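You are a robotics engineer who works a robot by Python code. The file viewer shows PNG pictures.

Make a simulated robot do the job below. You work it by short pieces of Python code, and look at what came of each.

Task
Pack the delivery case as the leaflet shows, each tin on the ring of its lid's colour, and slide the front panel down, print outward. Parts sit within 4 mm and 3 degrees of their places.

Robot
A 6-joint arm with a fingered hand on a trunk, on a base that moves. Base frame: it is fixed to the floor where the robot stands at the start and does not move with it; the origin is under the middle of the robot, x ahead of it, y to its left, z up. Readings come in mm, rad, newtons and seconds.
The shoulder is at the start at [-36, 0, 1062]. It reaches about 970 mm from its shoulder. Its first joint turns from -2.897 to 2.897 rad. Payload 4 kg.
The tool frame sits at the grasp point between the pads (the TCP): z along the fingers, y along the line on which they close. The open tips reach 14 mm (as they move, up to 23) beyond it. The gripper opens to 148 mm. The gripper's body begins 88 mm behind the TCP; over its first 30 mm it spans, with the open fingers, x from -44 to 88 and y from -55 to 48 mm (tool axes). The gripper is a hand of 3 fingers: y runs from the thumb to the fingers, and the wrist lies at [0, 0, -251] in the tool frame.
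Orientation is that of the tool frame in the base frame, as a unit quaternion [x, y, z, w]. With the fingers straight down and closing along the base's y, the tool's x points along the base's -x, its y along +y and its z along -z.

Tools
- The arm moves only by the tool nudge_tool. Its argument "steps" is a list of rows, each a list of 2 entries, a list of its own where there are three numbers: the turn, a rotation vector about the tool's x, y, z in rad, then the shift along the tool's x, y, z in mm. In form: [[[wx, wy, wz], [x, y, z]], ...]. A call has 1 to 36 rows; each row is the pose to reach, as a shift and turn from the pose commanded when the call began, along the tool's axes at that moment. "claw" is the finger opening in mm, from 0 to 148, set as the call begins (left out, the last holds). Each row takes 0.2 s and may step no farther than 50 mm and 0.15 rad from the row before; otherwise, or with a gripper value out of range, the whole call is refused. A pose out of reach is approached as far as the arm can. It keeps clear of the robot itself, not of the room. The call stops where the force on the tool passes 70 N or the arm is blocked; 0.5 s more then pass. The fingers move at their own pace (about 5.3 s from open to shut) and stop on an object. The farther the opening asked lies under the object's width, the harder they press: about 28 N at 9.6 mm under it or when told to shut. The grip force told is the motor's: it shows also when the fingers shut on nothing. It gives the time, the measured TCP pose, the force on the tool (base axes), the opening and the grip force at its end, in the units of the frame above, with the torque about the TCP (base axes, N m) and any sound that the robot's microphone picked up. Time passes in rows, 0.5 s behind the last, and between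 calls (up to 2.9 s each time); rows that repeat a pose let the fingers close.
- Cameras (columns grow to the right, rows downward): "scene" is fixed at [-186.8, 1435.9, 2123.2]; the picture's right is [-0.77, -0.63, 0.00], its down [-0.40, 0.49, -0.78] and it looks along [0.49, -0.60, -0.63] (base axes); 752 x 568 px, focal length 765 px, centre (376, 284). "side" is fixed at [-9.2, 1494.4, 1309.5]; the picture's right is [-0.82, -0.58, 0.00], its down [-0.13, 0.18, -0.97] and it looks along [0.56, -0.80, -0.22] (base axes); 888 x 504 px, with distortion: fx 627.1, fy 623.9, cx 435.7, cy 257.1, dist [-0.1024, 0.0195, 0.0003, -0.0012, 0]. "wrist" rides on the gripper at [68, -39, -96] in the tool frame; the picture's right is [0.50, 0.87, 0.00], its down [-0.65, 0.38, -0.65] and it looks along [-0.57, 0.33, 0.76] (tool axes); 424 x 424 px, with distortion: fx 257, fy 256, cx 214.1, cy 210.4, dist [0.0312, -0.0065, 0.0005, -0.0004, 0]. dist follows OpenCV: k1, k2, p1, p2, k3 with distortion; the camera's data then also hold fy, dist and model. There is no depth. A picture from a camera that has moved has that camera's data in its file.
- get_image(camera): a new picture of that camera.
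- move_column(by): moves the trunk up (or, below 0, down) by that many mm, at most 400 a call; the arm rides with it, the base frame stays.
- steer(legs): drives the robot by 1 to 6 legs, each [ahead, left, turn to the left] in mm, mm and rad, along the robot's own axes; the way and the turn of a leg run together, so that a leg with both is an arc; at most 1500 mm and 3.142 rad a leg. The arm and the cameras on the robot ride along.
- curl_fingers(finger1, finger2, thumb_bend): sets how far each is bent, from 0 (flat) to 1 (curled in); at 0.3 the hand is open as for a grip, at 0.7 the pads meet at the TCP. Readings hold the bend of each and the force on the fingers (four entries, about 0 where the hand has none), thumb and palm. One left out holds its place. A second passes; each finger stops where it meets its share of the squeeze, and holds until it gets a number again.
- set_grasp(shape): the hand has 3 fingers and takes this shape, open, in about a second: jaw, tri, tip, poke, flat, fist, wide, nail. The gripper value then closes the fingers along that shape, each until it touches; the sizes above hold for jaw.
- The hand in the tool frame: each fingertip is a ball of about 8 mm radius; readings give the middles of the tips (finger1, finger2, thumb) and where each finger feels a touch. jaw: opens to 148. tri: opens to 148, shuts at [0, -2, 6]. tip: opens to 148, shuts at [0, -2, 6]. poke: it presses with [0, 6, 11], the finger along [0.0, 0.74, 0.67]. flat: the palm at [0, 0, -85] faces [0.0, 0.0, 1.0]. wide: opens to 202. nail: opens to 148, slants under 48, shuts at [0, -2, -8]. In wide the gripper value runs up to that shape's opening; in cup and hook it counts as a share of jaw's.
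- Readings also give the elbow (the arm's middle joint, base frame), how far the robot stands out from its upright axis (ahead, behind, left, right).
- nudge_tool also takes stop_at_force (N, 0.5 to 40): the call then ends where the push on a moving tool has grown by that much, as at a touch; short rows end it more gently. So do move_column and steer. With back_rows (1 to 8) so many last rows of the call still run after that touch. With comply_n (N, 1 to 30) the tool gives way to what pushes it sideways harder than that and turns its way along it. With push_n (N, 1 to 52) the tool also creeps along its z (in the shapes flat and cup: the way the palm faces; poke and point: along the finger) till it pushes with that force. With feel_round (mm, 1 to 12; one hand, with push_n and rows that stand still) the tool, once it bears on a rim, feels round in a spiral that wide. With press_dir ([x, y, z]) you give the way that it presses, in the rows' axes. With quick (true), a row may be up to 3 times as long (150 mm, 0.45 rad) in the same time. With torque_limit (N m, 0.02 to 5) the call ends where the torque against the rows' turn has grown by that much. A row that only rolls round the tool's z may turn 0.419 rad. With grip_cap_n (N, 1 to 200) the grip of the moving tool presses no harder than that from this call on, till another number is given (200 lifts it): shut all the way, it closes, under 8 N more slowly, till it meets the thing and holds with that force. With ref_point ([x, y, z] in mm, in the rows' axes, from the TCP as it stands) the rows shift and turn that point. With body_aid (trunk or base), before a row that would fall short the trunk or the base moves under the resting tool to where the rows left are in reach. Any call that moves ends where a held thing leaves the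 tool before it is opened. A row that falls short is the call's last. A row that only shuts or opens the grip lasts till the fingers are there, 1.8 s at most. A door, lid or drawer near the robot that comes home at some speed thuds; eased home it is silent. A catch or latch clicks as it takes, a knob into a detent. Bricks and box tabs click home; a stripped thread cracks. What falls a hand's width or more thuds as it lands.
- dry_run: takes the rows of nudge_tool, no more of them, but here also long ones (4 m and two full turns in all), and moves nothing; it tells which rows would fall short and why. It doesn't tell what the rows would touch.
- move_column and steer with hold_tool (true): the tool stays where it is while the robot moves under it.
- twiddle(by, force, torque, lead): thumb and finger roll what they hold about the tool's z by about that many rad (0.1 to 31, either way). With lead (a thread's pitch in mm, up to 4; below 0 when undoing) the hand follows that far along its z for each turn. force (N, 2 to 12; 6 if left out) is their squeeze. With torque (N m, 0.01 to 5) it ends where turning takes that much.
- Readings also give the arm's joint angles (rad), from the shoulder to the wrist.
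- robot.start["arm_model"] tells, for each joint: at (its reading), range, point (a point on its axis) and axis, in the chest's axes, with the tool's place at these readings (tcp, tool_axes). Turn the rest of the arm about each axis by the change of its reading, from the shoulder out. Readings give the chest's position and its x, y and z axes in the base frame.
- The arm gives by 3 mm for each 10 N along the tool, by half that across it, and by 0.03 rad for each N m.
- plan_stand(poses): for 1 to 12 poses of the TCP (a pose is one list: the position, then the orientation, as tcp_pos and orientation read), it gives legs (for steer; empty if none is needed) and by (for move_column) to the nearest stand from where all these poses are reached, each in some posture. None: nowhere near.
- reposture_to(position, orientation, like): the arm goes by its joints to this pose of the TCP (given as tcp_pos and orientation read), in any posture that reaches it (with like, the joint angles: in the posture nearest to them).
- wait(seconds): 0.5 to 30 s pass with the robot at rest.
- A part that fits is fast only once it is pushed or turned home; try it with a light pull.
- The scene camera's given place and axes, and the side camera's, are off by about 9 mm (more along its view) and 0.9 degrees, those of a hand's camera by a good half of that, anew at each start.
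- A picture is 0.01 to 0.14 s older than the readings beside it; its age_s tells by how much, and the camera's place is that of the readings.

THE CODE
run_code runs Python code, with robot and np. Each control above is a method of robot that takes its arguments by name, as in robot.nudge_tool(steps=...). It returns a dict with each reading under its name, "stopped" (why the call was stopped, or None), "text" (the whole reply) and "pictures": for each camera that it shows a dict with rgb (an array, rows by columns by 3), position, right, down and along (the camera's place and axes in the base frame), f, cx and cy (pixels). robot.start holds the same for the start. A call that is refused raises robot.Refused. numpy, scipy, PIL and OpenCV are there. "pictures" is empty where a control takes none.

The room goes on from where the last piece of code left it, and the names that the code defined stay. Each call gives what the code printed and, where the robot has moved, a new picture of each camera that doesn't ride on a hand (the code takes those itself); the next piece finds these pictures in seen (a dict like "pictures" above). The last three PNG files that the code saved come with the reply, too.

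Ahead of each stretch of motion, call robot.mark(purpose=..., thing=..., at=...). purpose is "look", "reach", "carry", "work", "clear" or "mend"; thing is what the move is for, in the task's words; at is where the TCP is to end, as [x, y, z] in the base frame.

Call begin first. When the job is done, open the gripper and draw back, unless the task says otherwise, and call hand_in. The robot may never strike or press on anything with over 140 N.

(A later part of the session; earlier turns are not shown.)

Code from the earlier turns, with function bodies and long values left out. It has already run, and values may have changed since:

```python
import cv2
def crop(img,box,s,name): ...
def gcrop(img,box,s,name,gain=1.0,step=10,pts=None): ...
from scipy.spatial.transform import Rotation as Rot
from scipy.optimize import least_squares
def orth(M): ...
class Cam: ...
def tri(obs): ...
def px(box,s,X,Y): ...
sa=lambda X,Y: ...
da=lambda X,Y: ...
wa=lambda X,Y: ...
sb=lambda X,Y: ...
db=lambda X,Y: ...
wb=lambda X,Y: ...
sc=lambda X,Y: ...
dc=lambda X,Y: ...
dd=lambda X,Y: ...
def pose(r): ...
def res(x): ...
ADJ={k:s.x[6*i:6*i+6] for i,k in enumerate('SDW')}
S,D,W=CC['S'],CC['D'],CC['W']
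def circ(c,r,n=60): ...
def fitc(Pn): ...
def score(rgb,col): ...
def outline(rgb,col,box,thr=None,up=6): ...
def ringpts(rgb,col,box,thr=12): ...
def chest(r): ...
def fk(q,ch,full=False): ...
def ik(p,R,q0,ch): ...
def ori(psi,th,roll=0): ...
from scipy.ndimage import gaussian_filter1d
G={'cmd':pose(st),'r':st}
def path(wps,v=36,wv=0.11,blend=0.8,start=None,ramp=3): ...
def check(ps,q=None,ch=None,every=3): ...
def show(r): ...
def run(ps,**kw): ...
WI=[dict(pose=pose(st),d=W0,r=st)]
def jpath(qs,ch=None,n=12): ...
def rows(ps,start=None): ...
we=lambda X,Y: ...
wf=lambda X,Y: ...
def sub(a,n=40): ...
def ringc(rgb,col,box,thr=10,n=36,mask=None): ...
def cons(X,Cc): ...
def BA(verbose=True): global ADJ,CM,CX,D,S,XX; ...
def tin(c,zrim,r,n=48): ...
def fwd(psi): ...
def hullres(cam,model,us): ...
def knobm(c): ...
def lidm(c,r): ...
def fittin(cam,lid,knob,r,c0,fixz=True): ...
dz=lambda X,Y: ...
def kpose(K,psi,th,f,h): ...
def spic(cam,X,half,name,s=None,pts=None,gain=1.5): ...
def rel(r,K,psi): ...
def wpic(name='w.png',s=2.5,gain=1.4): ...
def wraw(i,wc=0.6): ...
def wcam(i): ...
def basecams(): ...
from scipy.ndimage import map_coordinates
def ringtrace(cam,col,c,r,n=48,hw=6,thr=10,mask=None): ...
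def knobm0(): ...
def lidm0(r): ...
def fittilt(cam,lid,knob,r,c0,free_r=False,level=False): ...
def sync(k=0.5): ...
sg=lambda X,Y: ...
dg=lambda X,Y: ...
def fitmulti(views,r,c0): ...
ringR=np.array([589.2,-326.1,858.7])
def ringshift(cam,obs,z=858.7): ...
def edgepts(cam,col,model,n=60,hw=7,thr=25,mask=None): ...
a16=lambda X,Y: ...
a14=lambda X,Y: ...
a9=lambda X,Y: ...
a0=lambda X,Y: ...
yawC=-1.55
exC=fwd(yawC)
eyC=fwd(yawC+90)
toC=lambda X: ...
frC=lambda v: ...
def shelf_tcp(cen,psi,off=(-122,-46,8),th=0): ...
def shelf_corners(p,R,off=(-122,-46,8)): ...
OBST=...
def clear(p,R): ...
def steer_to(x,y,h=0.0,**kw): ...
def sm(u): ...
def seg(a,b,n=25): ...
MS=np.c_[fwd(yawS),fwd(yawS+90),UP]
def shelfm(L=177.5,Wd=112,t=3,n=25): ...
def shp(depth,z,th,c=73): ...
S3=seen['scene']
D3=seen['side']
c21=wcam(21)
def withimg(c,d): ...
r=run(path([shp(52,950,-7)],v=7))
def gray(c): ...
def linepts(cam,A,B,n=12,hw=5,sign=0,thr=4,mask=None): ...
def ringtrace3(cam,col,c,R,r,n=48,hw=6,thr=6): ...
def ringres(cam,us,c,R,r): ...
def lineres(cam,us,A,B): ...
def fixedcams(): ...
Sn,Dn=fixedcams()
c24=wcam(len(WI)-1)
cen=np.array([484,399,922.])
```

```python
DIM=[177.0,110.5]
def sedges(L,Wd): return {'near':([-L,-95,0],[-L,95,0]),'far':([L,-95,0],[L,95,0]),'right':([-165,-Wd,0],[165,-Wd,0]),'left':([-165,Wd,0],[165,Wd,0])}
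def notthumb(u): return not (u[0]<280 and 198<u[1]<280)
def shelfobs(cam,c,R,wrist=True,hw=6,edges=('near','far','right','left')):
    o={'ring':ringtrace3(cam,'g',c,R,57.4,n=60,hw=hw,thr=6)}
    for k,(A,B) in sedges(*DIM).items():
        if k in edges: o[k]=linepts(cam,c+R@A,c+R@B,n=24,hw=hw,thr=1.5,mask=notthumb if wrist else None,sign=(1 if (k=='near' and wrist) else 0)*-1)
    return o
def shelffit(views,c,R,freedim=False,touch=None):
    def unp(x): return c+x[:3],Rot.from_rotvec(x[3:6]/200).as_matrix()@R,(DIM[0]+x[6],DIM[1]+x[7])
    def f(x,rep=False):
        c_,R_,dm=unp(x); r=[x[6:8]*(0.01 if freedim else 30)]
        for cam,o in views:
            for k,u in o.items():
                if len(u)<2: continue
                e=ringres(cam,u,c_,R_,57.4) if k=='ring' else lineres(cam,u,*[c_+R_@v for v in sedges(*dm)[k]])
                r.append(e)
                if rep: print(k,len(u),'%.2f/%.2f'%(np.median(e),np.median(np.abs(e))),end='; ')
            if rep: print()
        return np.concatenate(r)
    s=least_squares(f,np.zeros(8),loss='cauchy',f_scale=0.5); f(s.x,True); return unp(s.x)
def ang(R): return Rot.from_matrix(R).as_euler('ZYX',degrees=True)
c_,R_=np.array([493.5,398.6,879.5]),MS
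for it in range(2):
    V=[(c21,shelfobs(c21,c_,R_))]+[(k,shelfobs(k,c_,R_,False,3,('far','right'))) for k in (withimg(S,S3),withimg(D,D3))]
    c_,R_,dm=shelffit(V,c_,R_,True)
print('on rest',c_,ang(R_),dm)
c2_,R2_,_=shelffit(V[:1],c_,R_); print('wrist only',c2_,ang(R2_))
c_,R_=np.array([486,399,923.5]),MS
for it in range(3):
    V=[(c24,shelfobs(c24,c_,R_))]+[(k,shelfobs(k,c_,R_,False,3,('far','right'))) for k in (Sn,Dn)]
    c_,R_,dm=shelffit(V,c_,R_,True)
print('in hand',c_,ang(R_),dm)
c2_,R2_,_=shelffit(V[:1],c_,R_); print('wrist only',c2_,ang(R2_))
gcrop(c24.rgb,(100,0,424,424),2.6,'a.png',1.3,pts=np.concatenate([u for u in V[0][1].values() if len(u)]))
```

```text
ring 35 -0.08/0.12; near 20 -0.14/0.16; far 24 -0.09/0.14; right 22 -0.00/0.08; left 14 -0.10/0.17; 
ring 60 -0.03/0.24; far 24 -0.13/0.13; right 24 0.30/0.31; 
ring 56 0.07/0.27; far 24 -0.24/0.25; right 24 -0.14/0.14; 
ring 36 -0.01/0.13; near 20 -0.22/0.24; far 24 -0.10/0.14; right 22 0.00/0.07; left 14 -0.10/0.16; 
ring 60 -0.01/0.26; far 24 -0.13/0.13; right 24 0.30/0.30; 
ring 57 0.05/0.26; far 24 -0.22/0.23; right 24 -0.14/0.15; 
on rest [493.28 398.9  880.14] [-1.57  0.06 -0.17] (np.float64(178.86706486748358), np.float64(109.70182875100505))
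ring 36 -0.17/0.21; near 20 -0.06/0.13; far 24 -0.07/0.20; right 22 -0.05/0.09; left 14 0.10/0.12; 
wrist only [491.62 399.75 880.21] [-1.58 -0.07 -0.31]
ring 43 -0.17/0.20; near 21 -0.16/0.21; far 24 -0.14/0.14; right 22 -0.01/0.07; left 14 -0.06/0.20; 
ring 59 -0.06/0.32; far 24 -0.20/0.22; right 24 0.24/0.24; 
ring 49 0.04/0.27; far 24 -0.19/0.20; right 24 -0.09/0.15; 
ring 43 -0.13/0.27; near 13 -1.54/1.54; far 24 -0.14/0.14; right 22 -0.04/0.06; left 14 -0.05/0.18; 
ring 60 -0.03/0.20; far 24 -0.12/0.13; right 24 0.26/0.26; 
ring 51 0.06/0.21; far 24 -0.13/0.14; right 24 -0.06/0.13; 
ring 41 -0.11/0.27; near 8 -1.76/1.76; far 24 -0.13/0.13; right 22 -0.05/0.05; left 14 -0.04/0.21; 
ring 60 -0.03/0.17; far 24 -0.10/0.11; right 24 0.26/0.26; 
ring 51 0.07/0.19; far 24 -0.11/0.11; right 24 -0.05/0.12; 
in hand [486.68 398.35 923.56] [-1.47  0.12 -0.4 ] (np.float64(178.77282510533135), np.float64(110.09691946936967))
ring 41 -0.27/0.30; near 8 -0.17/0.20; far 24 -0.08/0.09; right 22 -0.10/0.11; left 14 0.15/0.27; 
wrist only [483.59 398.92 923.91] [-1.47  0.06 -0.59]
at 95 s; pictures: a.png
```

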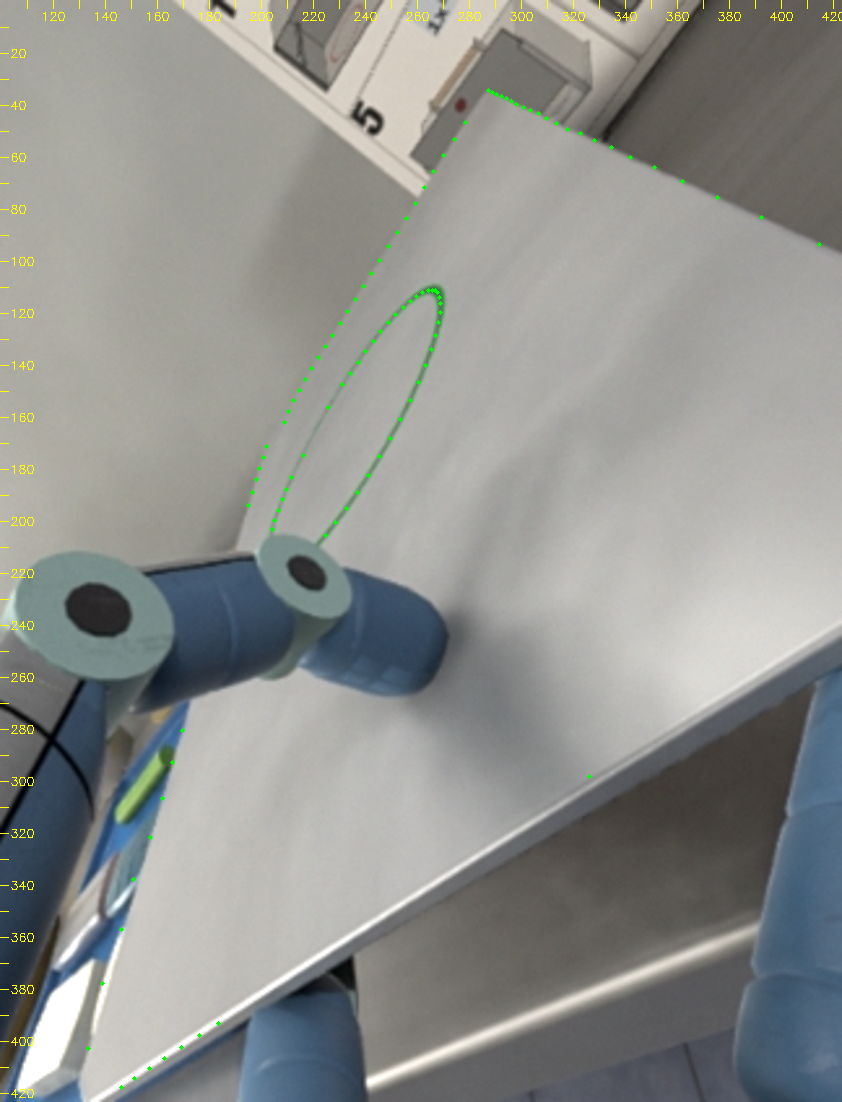

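```python
DIM=[178.6,110.0]
ph,Rh=G['cmd']; c_=np.array([486.4,398.4,923.6]); R_=Rot.from_euler('ZYX',[-1.47,0.08,-0.3],degrees=True).as_matrix()
HS=(Rh.T@(c_-ph),Rh.T@R_)
def by_shelf(c,yaw,pitch=0,roll=0):
    R=Rot.from_euler('ZYX',[yaw,pitch,roll],degrees=True).as_matrix()@HS[1].T; return (np.array(c,float)-R@HS[0],R)
def clear(p,R):
    h=((p+R@HS[0])+shelfm(178.6,110,n=2)@(R@HS[1]).T)[:,:2].astype(np.float32); h=cv2.convexHull(h); return min(-cv2.pointPolygonTest(h,(float(o[0]),float(o[1])),True) for o in OBST)
preI=by_shelf(frC([-366,0,985.2]),yawC-90)
wps=[by_shelf([400,392,945],-8),by_shelf([315,290,965],-26),by_shelf([282,110,978],-50),by_shelf([282,-120,985],-74),by_shelf([305,-340,985],-89.5),preI]
ps=path(wps,v=27,wv=0.065,ramp=4); print(len(ps),[round(clear(*p)) for p in ps]); check(ps,every=5)
dr=robot.dry_run(steps=rows(ps[:36])); print(dr['text'])
if 'every row' in dr['text'] and len(ps)<=36 and min(clear(*p) for p in ps)>12:
    r=run(ps); wpic()
```

```text
37 [36, 46, 62, 81, 69, 49, 41, 51, 65, 73, 70, 57, 46, 49, 56, 63, 69, 74, 76, 80, 76, 45, 28, 34, 37, 39, 40, 41, 43, 45, 46, 46, 40, 31, 23, 18, 16]
0 [355. 365. 951.] [-0.93  0.95  0.    1.62  0.9  -1.52  2.69] e0.0 dq0.01 elb [  24.  198. 1210.] wr [106. 373. 920.]
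5 [261. 365. 973.] [-1.11  0.91  0.    1.7   1.19 -1.69  2.67] e0.0 dq0.08 elb [ -27.  223. 1233.] wr [ 16. 409. 942.]
10 [185. 300. 992.] [-1.21  0.87  0.    1.75  1.56 -1.88  2.69] e0.0 dq0.06 elb [ -56.  227. 1251.] wr [-34. 418. 961.]
15 [ 174.  203. 1002.] [-1.12  0.81  0.    1.83  1.79 -1.97  2.77] e0.0 dq0.04 elb [ -34.  204. 1267.] wr [  2. 383. 971.]
20 [ 193.   80. 1008.] [-0.9   0.72  0.    1.94  1.89 -1.95  2.85] e0.0 dq0.05 elb [  13.  152. 1283.] wr [ 80. 302. 977.]
25 [ 222.  -49. 1011.] [-0.6   0.66  0.    1.99  1.85 -1.9   2.84] e0.0 dq0.06 elb [  58.   84. 1291.] wr [167. 194. 980.]
30 [ 257. -176. 1011.] [-0.29  0.66  0.    1.93  1.72 -1.82  2.78] e0.0 dq0.06 elb [  91.   11. 1287.] wr [243.  72. 980.]
35 [ 308. -263. 1011.] [-0.09  0.73  0.    1.73  1.61 -1.75  2.64] e0.0 dq0.03 elb [ 115.  -37. 1264.] wr [314. -14. 980.]
36 [ 310. -265. 1011.] [-0.09  0.73  0.    1.73  1.6  -1.75  2.63] e0.0 dq0.01 elb [ 115.  -39. 1263.] wr [317. -17. 980.]
every row is in reach
fingertips at the last pose, as now bent (base frame): [[252.0, -272.0, 977.0], [364.0, -275.0, 976.0], [307.0, -248.0, 991.0]]
at 95 s; pictures: scene, side
```

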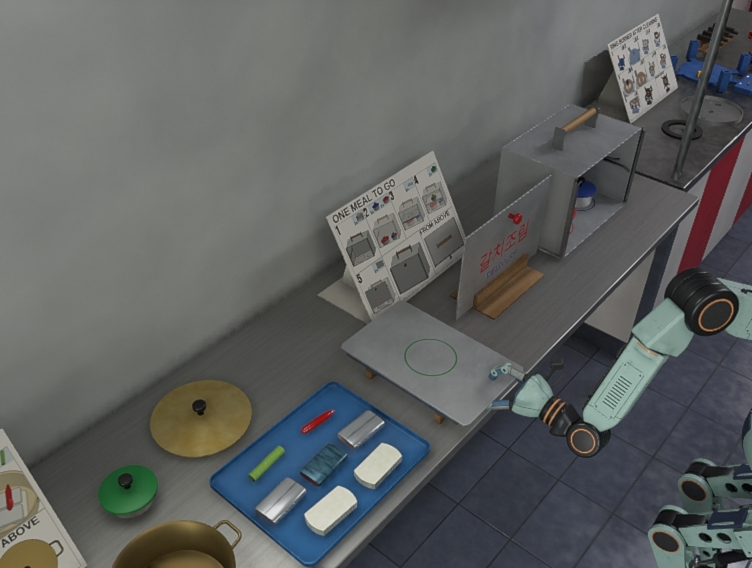

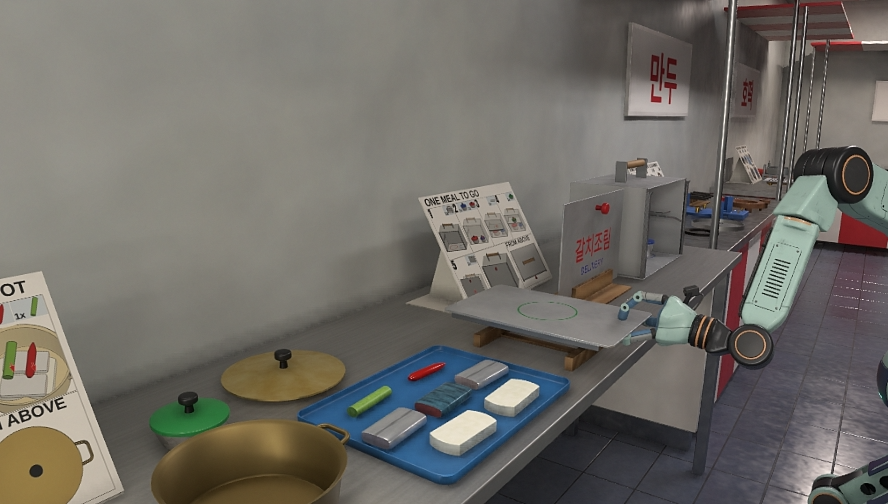

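```python
wps=[by_shelf([400,392,945],-7),by_shelf([315,290,965],-24),by_shelf([284,110,978],-46),by_shelf([282,-120,985],-72),by_shelf([305,-340,985],-89.5),preI]
ps=path(wps,v=28.5,wv=0.068,ramp=4); print(len(ps),[round(clear(*p)) for p in ps]); check(ps,every=4)
dr=robot.dry_run(steps=rows(ps[:36])); print(dr['text'])
if 'every row' in dr['text'] and len(ps)<=36 and min(clear(*p) for p in ps)>12:
    r=run(ps); wpic()
```

```text
34 [37, 47, 64, 81, 67, 45, 41, 58, 70, 72, 61, 46, 49, 56, 62, 67, 69, 73, 78, 45, 23, 30, 33, 36, 37, 39, 42, 44, 46, 41, 31, 23, 18, 16]
0 [355. 365. 951.] [-0.93  0.95  0.    1.62  0.9  -1.52  2.69] e0.0 dq0.01 elb [  24.  198. 1210.] wr [106. 373. 920.]
4 [277. 367. 969.] [-1.07  0.91  0.    1.71  1.11 -1.65  2.68] e0.0 dq0.08 elb [ -17.  217. 1232.] wr [ 30. 398. 938.]
8 [198. 316. 988.] [-1.2   0.87  0.    1.79  1.45 -1.83  2.71] e0.0 dq0.08 elb [ -54.  225. 1252.] wr [-34. 408. 957.]
12 [175. 231. 999.] [-1.16  0.81  0.    1.88  1.69 -1.92  2.78] e0.0 dq0.05 elb [ -46.  209. 1270.] wr [-24. 380. 968.]
16 [ 178.  131. 1006.] [-1.02  0.74  0.    1.97  1.83 -1.94  2.86] e0.0 dq0.05 elb [ -14.  175. 1285.] wr [ 26. 328. 975.]
20 [ 201.   20. 1010.] [-0.78  0.68  0.    2.02  1.87 -1.92  2.88] e0.0 dq0.07 elb [  30.  122. 1293.] wr [107. 251. 979.]
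24 [ 230.  -89. 1011.] [-0.51  0.65  0.    2.02  1.8  -1.86  2.85] e0.0 dq0.07 elb [  67.   61. 1294.] wr [182. 155. 980.]
28 [ 263. -196. 1011.] [-0.25  0.67  0.    1.91  1.7  -1.8   2.76] e0.0 dq0.06 elb [  95.   -0. 1285.] wr [255.  52. 980.]
32 [ 307. -263. 1011.] [-0.09  0.73  0.    1.73  1.61 -1.75  2.64] e0.0 dq0.03 elb [ 115.  -37. 1264.] wr [314. -14. 980.]
33 [ 310. -265. 1011.] [-0.09  0.73  0.    1.73  1.6  -1.75  2.63] e0.0 dq0.01 elb [ 115.  -39. 1263.] wr [317. -17. 980.]
every row is in reach
fingertips at the last pose, as now bent (base frame): [[254.0, -274.0, 977.0], [367.0, -278.0, 976.0], [309.0, -251.0, 991.0]]
t 102.1 stop None | tcp [ 308.9 -266.  1011.7] err [-0.65 -0.57  0.47] [ 0.43 -0.37  0.08]
  F [0.5, 0.0, -3.5] T [0.4, 0.12, -0.02] gap 47.2 grip 27.7 ff [13.8, 15.0, 0.0, 0.0, 25.7, 0.0] bend [0.39, 0.38, 0.93]
  tips [[55.2, 35.9, 5.9], [-57.0, 37.3, 5.7], [0.1, 18.3, -16.9]] q [-0.089, 0.724, 0.0, 1.735, 1.607, -1.742, 2.642] base [-166.9, -64.6, 0.001]
   {'touch': [[54.9, 30.9, 6.8], [-56.7, 32.2, 6.8], [0.6, 25.0, -12.0]], "joints allow a turn about the tool's z of": [0.349, -5.585]}
wrist pic 25
at 102 s; pictures: scene, side, w.png
```

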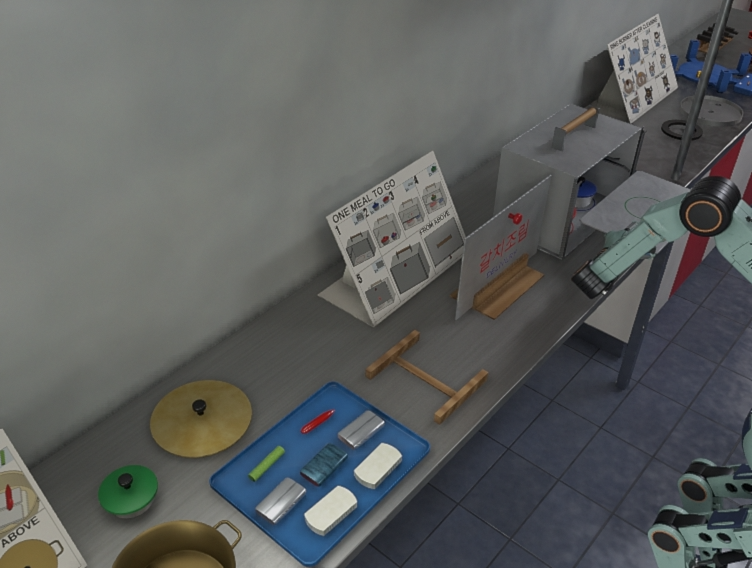

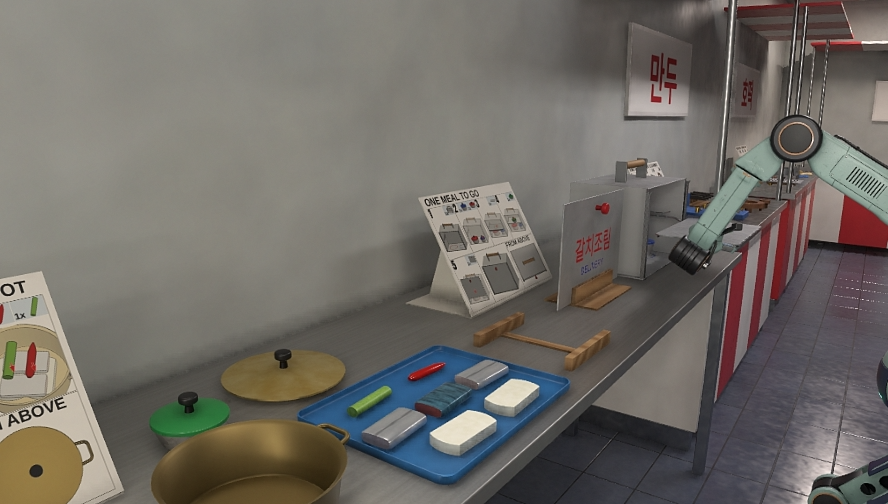

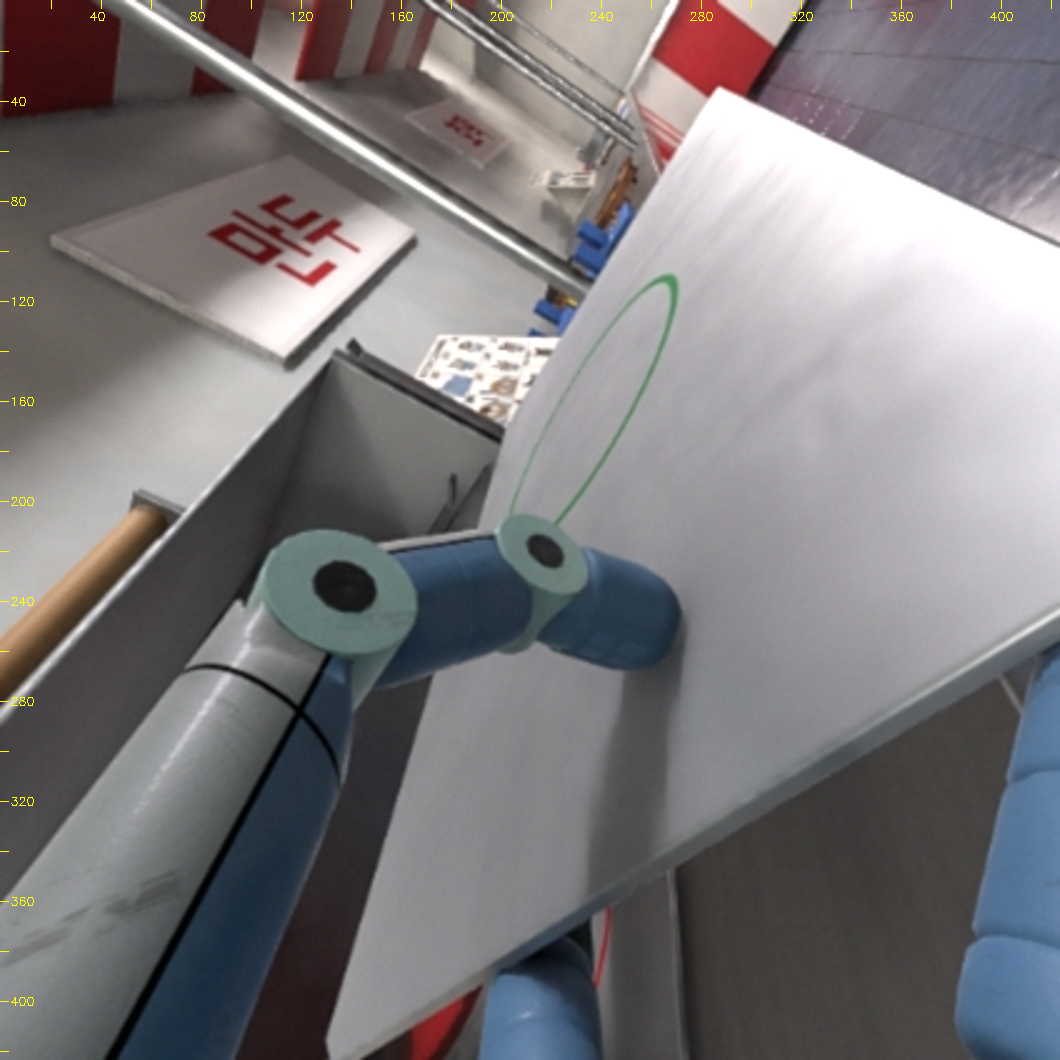

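```python
def casem():
    o=[seg([-230,-183,1108.4],[-230,183,1108.4],40),seg([-239.5,-190,858.3],[-239.5,190,858.3],40)]
    for s_ in (-1,1):
        o+=[seg([-229.5,s_*180.4,858],[-229.5,s_*180.4,1108],26),seg([0,s_*180.4,858],[0,s_*180.4,1105],12),seg([-229.8,s_*168,972.4],[-209.5,s_*168,980.5],3),seg([-209.5,s_*168,980.5],[0,s_*168,980.5],12),seg([-193,s_*180,999],[-173,s_*180,991],3),seg([-173,s_*180,991],[0,s_*180,991],10)]
    return np.array([frC(v) for v in np.concatenate(o)])
WI[25]['wc']=0; c25=wcam(25)
gcrop(c25.rgb,(110,120,230,230),9,'a.png',1.6,pts=c25.proj(casem()))
gcrop(c25.rgb,(110,290,300,424),6,'c.png',1.6,pts=c25.proj(np.r_[casem(),circ(ringR,72.8,90),np.array([588.3,-327.8,937.7])+lidm0(72)[:160]]))
Sn,Dn=fixedcams(); pm,Rm=pose(G['r'])
sm_=(G['cmd'][0]+G['cmd'][1]@HS[0])+np.r_[shelfm(178.6,110,n=12)[:56],circ([0,0,0],57.4,24)]@(G['cmd'][1]@HS[1]).T
gcrop(Dn.rgb,(630,170,780,290),7,'b.png',1.5,pts=Dn.proj(np.r_[sm_,casem()]))
```

```text
at 102 s; pictures: a.png, c.png, b.png
```

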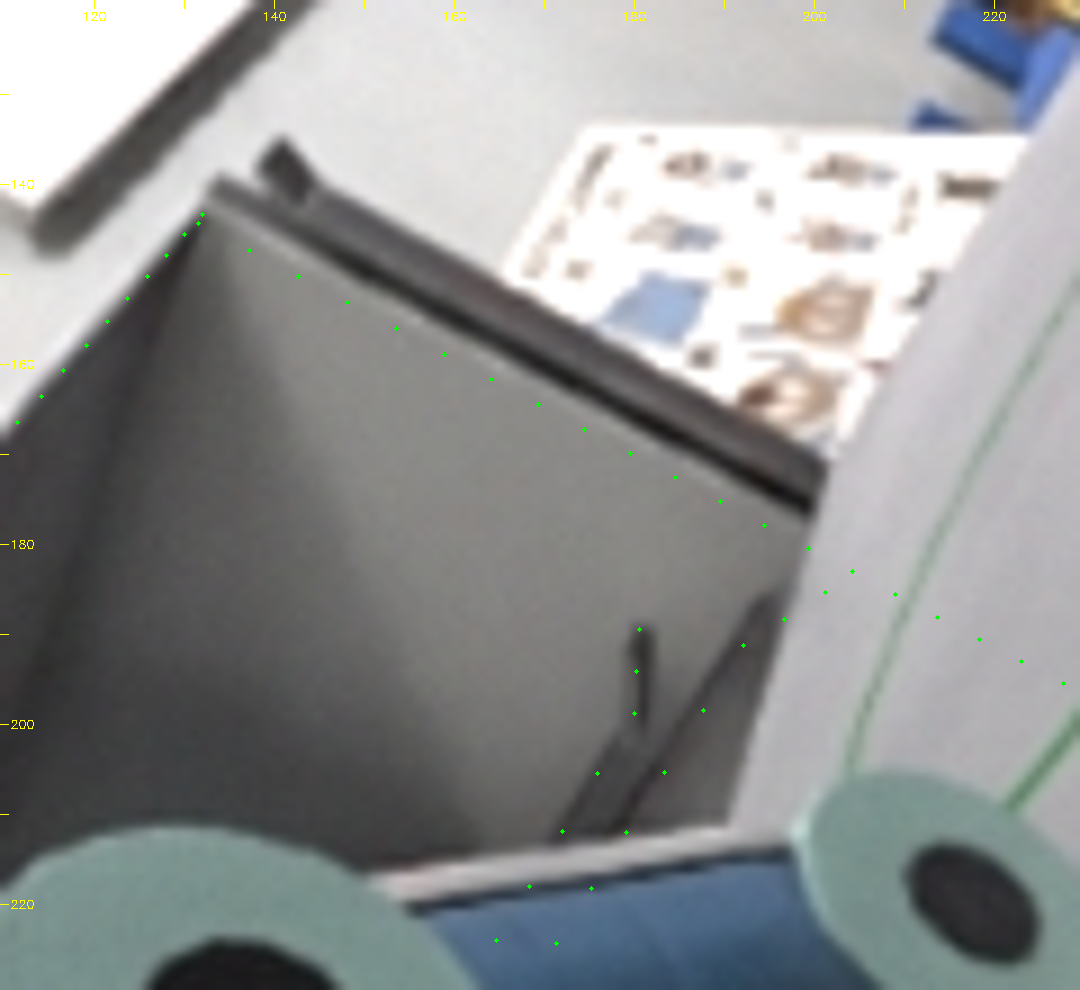

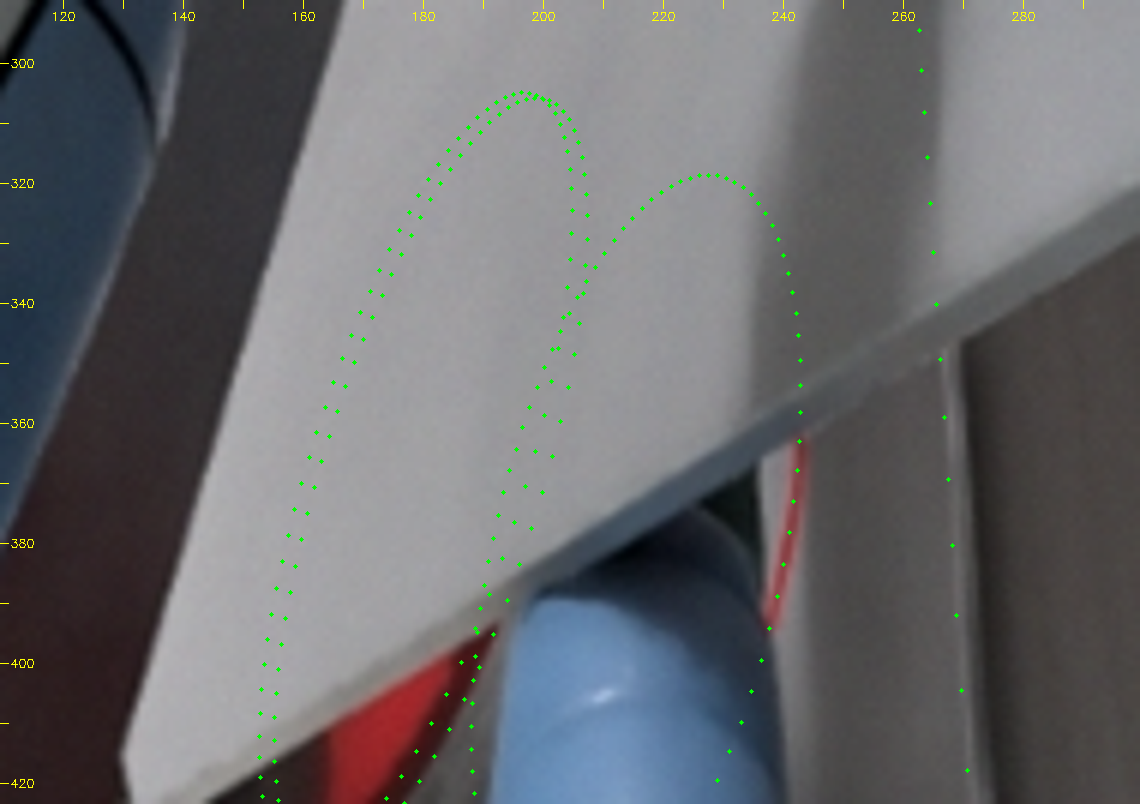

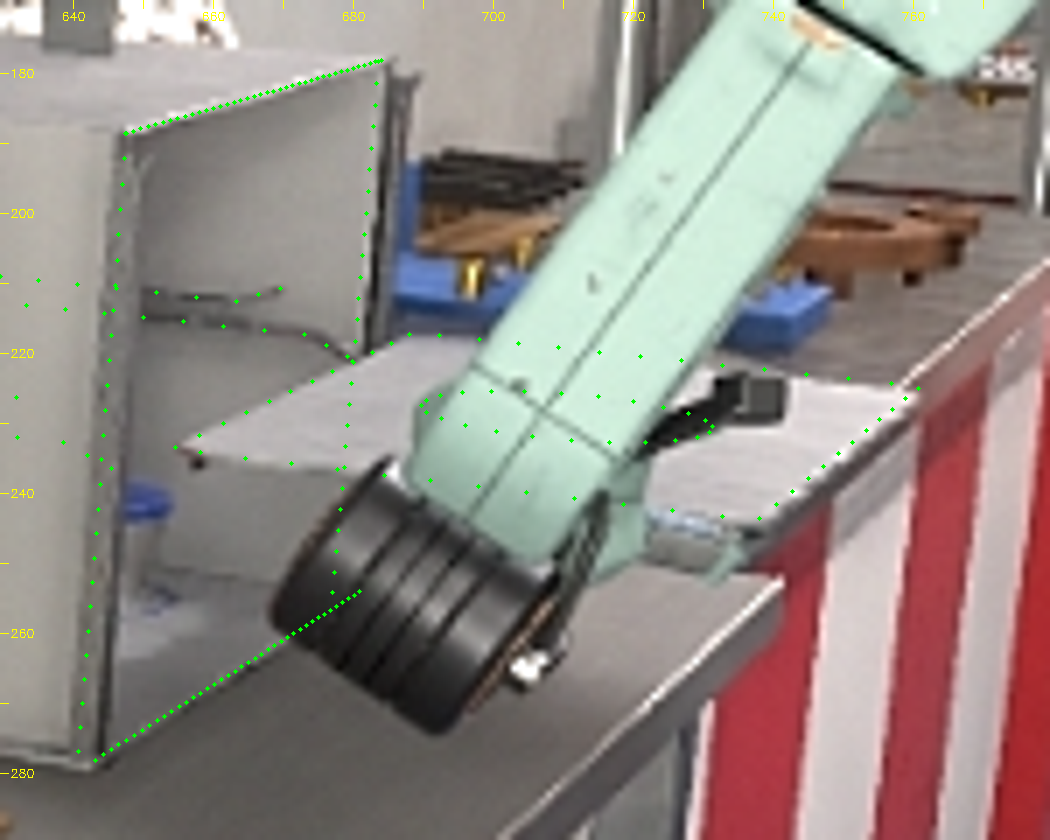

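```python
# shelf relative to the hand as seen by the hand camera at calibration
ph24=c24.p-c24.R@(np.linalg.inv(Cam(WI[24]['d']).adj(ADJ['W']).R)@(Cam(WI[24]['d']).adj(ADJ['W']).p-WI[24]['pose'][0])); Rh24=c24.R@Cam(WI[24]['d']).adj(ADJ['W']).R.T@WI[24]['pose'][1]
CS=(c24.R.T@(np.array([486.4,398.4,923.6])-c24.p),c24.R.T@Rot.from_euler('ZYX',[-1.47,0.08,-0.3],degrees=True).as_matrix())
cn,Rn=c25.p+c25.R@CS[0],c25.R@CS[1]; print(toC(cn),ang(Rn))
V=[(c25,shelfobs(c25,cn,Rn,hw=3,edges=('far','right','left')))]; c2_,R2_,_=shelffit(V,cn,Rn); print(toC(c2_),ang(R2_))
HS=(G['cmd'][1].T@(cn-G['cmd'][0]),G['cmd'][1].T@Rn)
def ins(rear,y=0,z=985.0,yaw=0,roll=0): return by_shelf(frC([rear-110,y,z]),yawC-90+yaw,0,roll)
robot.mark(purpose='carry',thing='shelf',at=ins(-160)[0].tolist())
ps=path([ins(-248),ins(-200)],v=4.5,ramp=1,blend=0.3)
r=run(ps,stop_at_force=4); wpic()
```

```text
[-367.56   -1.84  985.47] [-91.39   0.46   0.42]
ring 33 -0.04/0.08; far 24 -0.12/0.16; right 22 0.02/0.04; left 14 0.07/0.11; 
[-367.51   -1.27  985.37] [-91.45   0.41   0.28]
t 105.2 stop None | tcp [ 365.1 -266.1 1010.2] err [-2.58 -1.25  0.24] [-0.09 -0.39  0.13]
  F [0.0, 0.2, -1.9] T [0.48, -0.16, 0.05] gap 47.2 grip 30.9 ff [16.9, 14.5, 0.0, 0.0, 30.3, 0.1] bend [0.38, 0.38, 0.93]
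  tips [[54.2, 36.6, 5.9], [-57.0, 35.7, 5.5], [0.1, 18.3, -16.9]] q [-0.08, 0.834, 0.0, 1.485, 1.567, -1.752, 2.491] base [-166.9, -64.6, 0.001]
   {'touch': [[55.1, 32.7, 7.0], [-56.7, 31.2, 5.6], [-0.3, 24.6, -13.9]], "joints allow a turn about the tool's z of": [0.524, -5.411]}
wrist pic 26
at 105 s; pictures: scene, side, w.png
```

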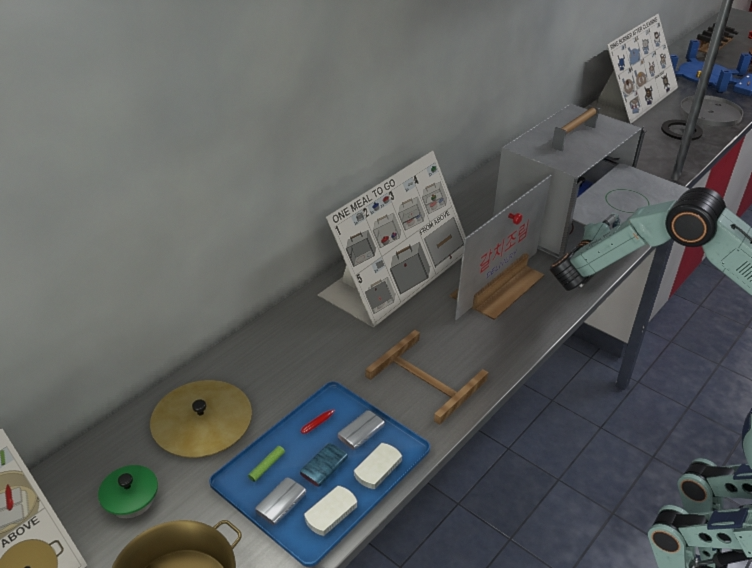

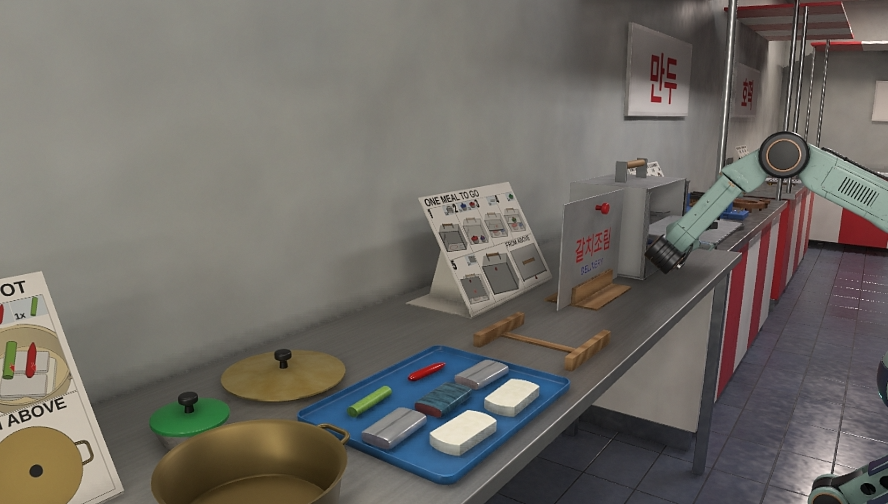

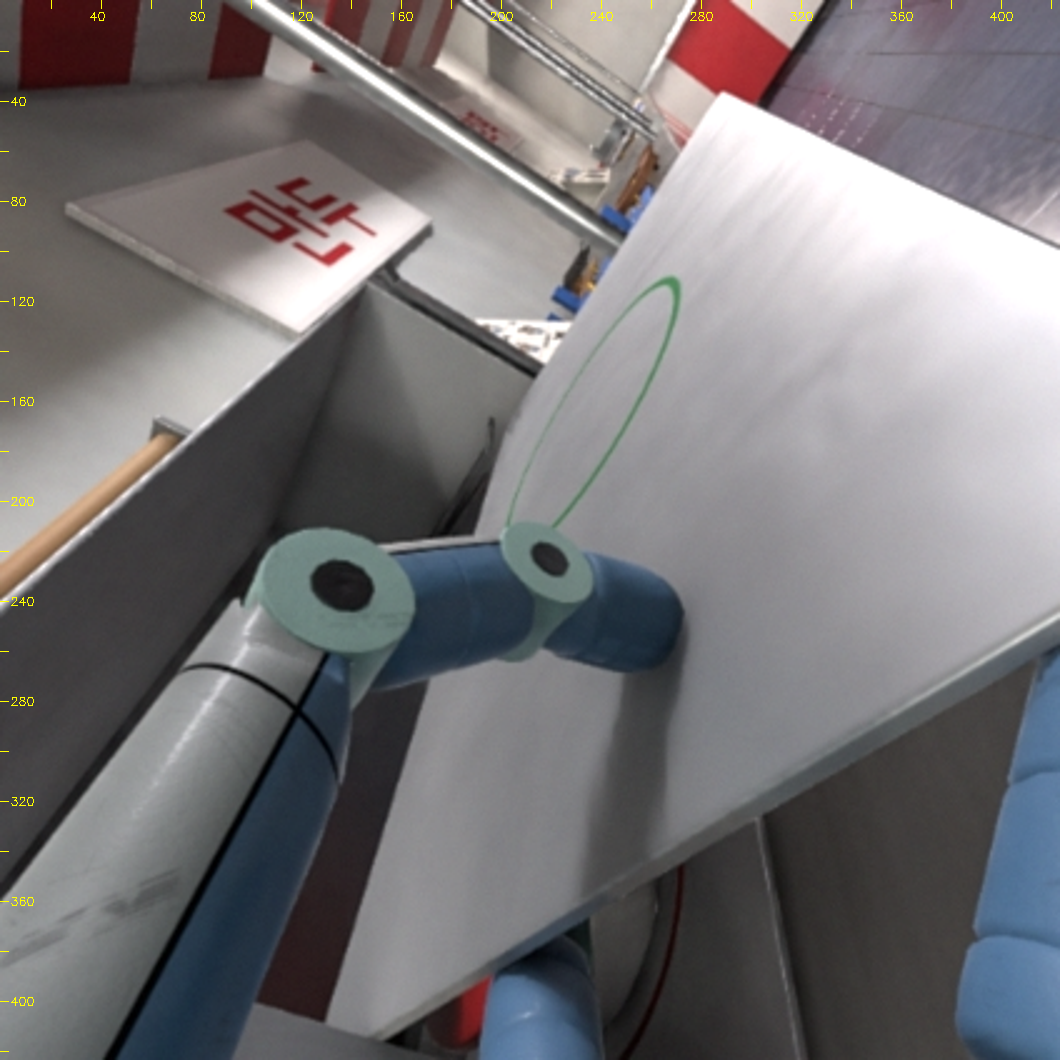

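```python
WI[26]['wc']=0; c26=wcam(26)
cn,Rn=c26.p+c26.R@CS[0],c26.R@CS[1]; print('unloaded',toC(cn),ang(Rn))
c2_,R2_=cn,Rn
for it in range(2):
    V=[(c26,shelfobs(c26,c2_,R2_,hw=6,edges=('far','right','left')))]; c2_,R2_,_=shelffit(V,c2_,R2_)
print('fit',toC(c2_),ang(R2_)); print('corners',toC(c2_+np.array([[-178.6,110,0],[178.6,110,0],[178.6,-110,0],[-178.6,-110,0]])@R2_.T))
pm,Rm=pose(G['r']); print('f2 knuckle',toC(pm+Rm@[-57,33,-46]),'wrist',toC(pm-251*Rm[:,2]),pm-251*Rm[:,2])
print('thickness',(c26.onplane([wf(800,765),wf(808,793)],c2_-178.6*R2_[:,0],R2_[:,0])-c2_)@R2_)
gcrop(c26.rgb,(130,90,250,220),8,'a.png',1.8,pts=c26.proj(casem()))
gcrop(c26.rgb,(80,320,340,424),5,'c.png',2,pts=c26.proj(np.r_[casem(),circ(ringR,72.8,90)]))
```

```text
unloaded [-311.71   -0.1   985.77] [-91.56  -0.4    0.07]
ring 43 -0.04/0.14; far 24 -0.13/0.26; right 22 0.07/0.08; left 14 0.13/0.18; 
ring 41 -0.05/0.12; far 24 -0.16/0.27; right 22 0.05/0.06; left 14 0.11/0.15; 
fit [-311.37    1.13  985.2 ] [-91.5   -0.14   0.53]
corners [[-201.52  179.82  985.79]
 [-201.24 -177.38  986.65]
 [-421.23 -177.56  984.61]
 [-421.51  179.64  983.75]]
f2 knuckle [-290.27  169.46  971.66] wrist [-347.09  377.08  976.9 ] [372.23 -17.42 976.9 ]
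thickness [[-178.6   -60.46    0.95]
 [-178.6   -57.23   -3.24]]
at 105 s; pictures: a.png, c.png
```

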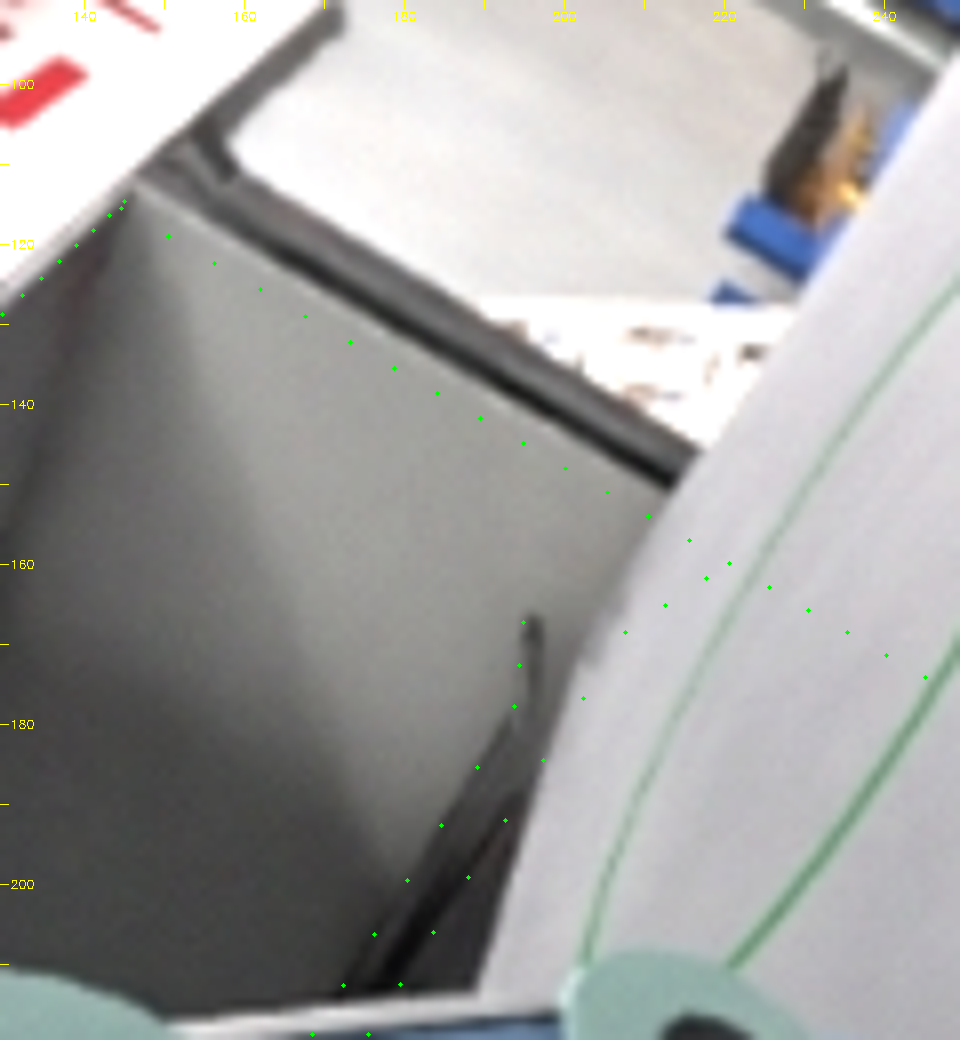

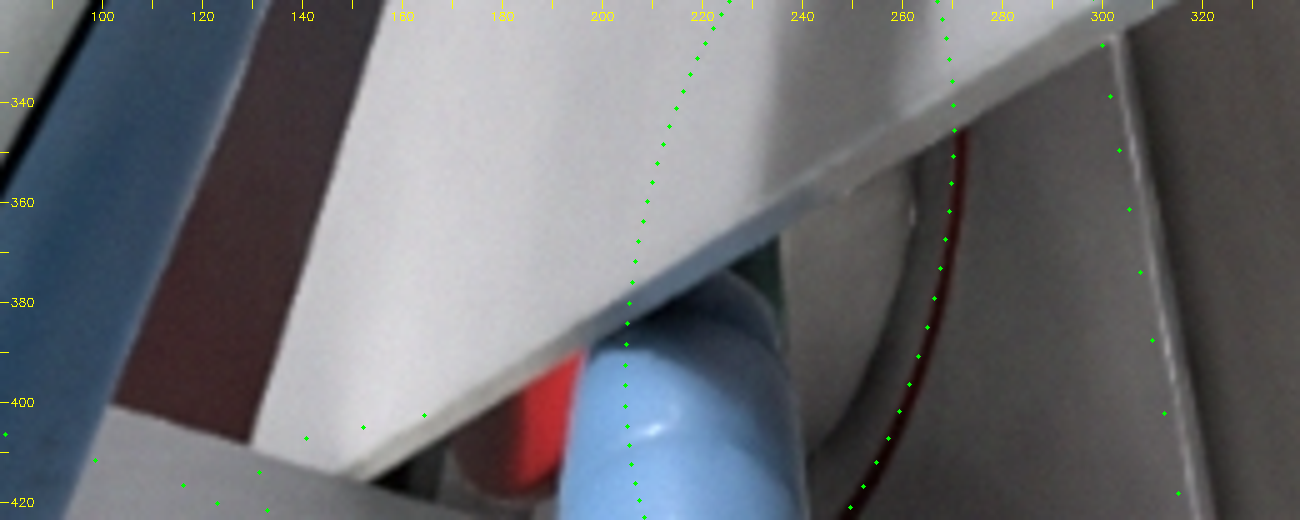

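```python
print('groove front',toC(c26.onplane([px((80,320),5,108,404),px((80,320),5,520,518)],frC([0,180.6,0]),eyC)))
def rot_about(P,pt,rv):
    Q=Rot.from_rotvec(np.radians(rv)).as_matrix(); return (pt+Q@(P[0]-pt),Q@P[1])
def ins2(rear,yaw=0):
    P=ins(rear,z=986.2); P=rot_about(P,frC([-300,178,985]),0.3*exC); return rot_about(P,frC([-205,178,985]),[0,0,yaw])
ps=path([ins2(-192),ins2(-170,0.3),ins2(-162,1.3)],v=3.5,wv=0.004,ramp=1,blend=0.3)
r=run(ps,stop_at_force=4.5); wpic()
def shelfnow(c0=None):
    WI[-1]['wc']=0; c=wcam(len(WI)-1); c2_,R2_=c0 or (c.p+c.R@CS[0],c.R@CS[1])
    for it in range(3):
        V=[(c,shelfobs(c,c2_,R2_,hw=7,edges=('far','right','left')))]; c2_,R2_,_=shelffit(V,c2_,R2_)
    print('fit',toC(c2_),ang(R2_)); print('corners',toC(c2_+np.array([[-178.6,110,0],[178.6,110,0],[178.6,-110,0],[-178.6,-110,0]])@R2_.T)); return c2_,R2_
SH=shelfnow()
```

```text
groove front [[-249.36  180.6  1011.89]
 [-252.95  180.6   967.5 ]]
t 108.5 stop None | tcp [ 406.  -268.6 1011.7] err [-0.73 -0.25  0.79] [ 0.03 -0.   -0.22]
  F [-0.1, -1.3, -2.0] T [0.41, 0.0, -0.03] gap 47.7 grip 28.0 ff [14.5, 14.4, 0.0, 0.0, 26.9, 0.0] bend [0.39, 0.38, 0.93]
  tips [[54.2, 36.6, 5.9], [-57.0, 35.7, 5.5], [0.1, 18.3, -16.9]] q [-0.07, 0.899, 0.0, 1.319, 1.532, -1.726, 2.381] base [-166.9, -64.6, 0.001]
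   {'touch': [[54.9, 31.6, 6.5], [-57.0, 30.7, 6.5], [-1.3, 25.4, -13.1]], "joints allow a turn about the tool's z of": [0.524, -5.236]}
wrist pic 27
ring 44 -0.06/0.15; far 24 -0.22/0.22; right 22 0.07/0.08; left 13 0.14/0.23; 
ring 42 -0.05/0.11; far 24 -0.19/0.19; right 22 0.07/0.08; left 13 0.11/0.26; 
ring 42 -0.05/0.11; far 24 -0.19/0.19; right 22 0.07/0.08; left 13 0.11/0.26; 
fit [-268.03    0.54  985.92] [-90.48  -0.07  -0.07]
corners [[-161.39  181.17  985.58]
 [-154.71 -175.97  985.98]
 [-374.67 -180.09  986.26]
 [-381.36  177.05  985.85]]
at 109 s; pictures: scene, side, w.png
```

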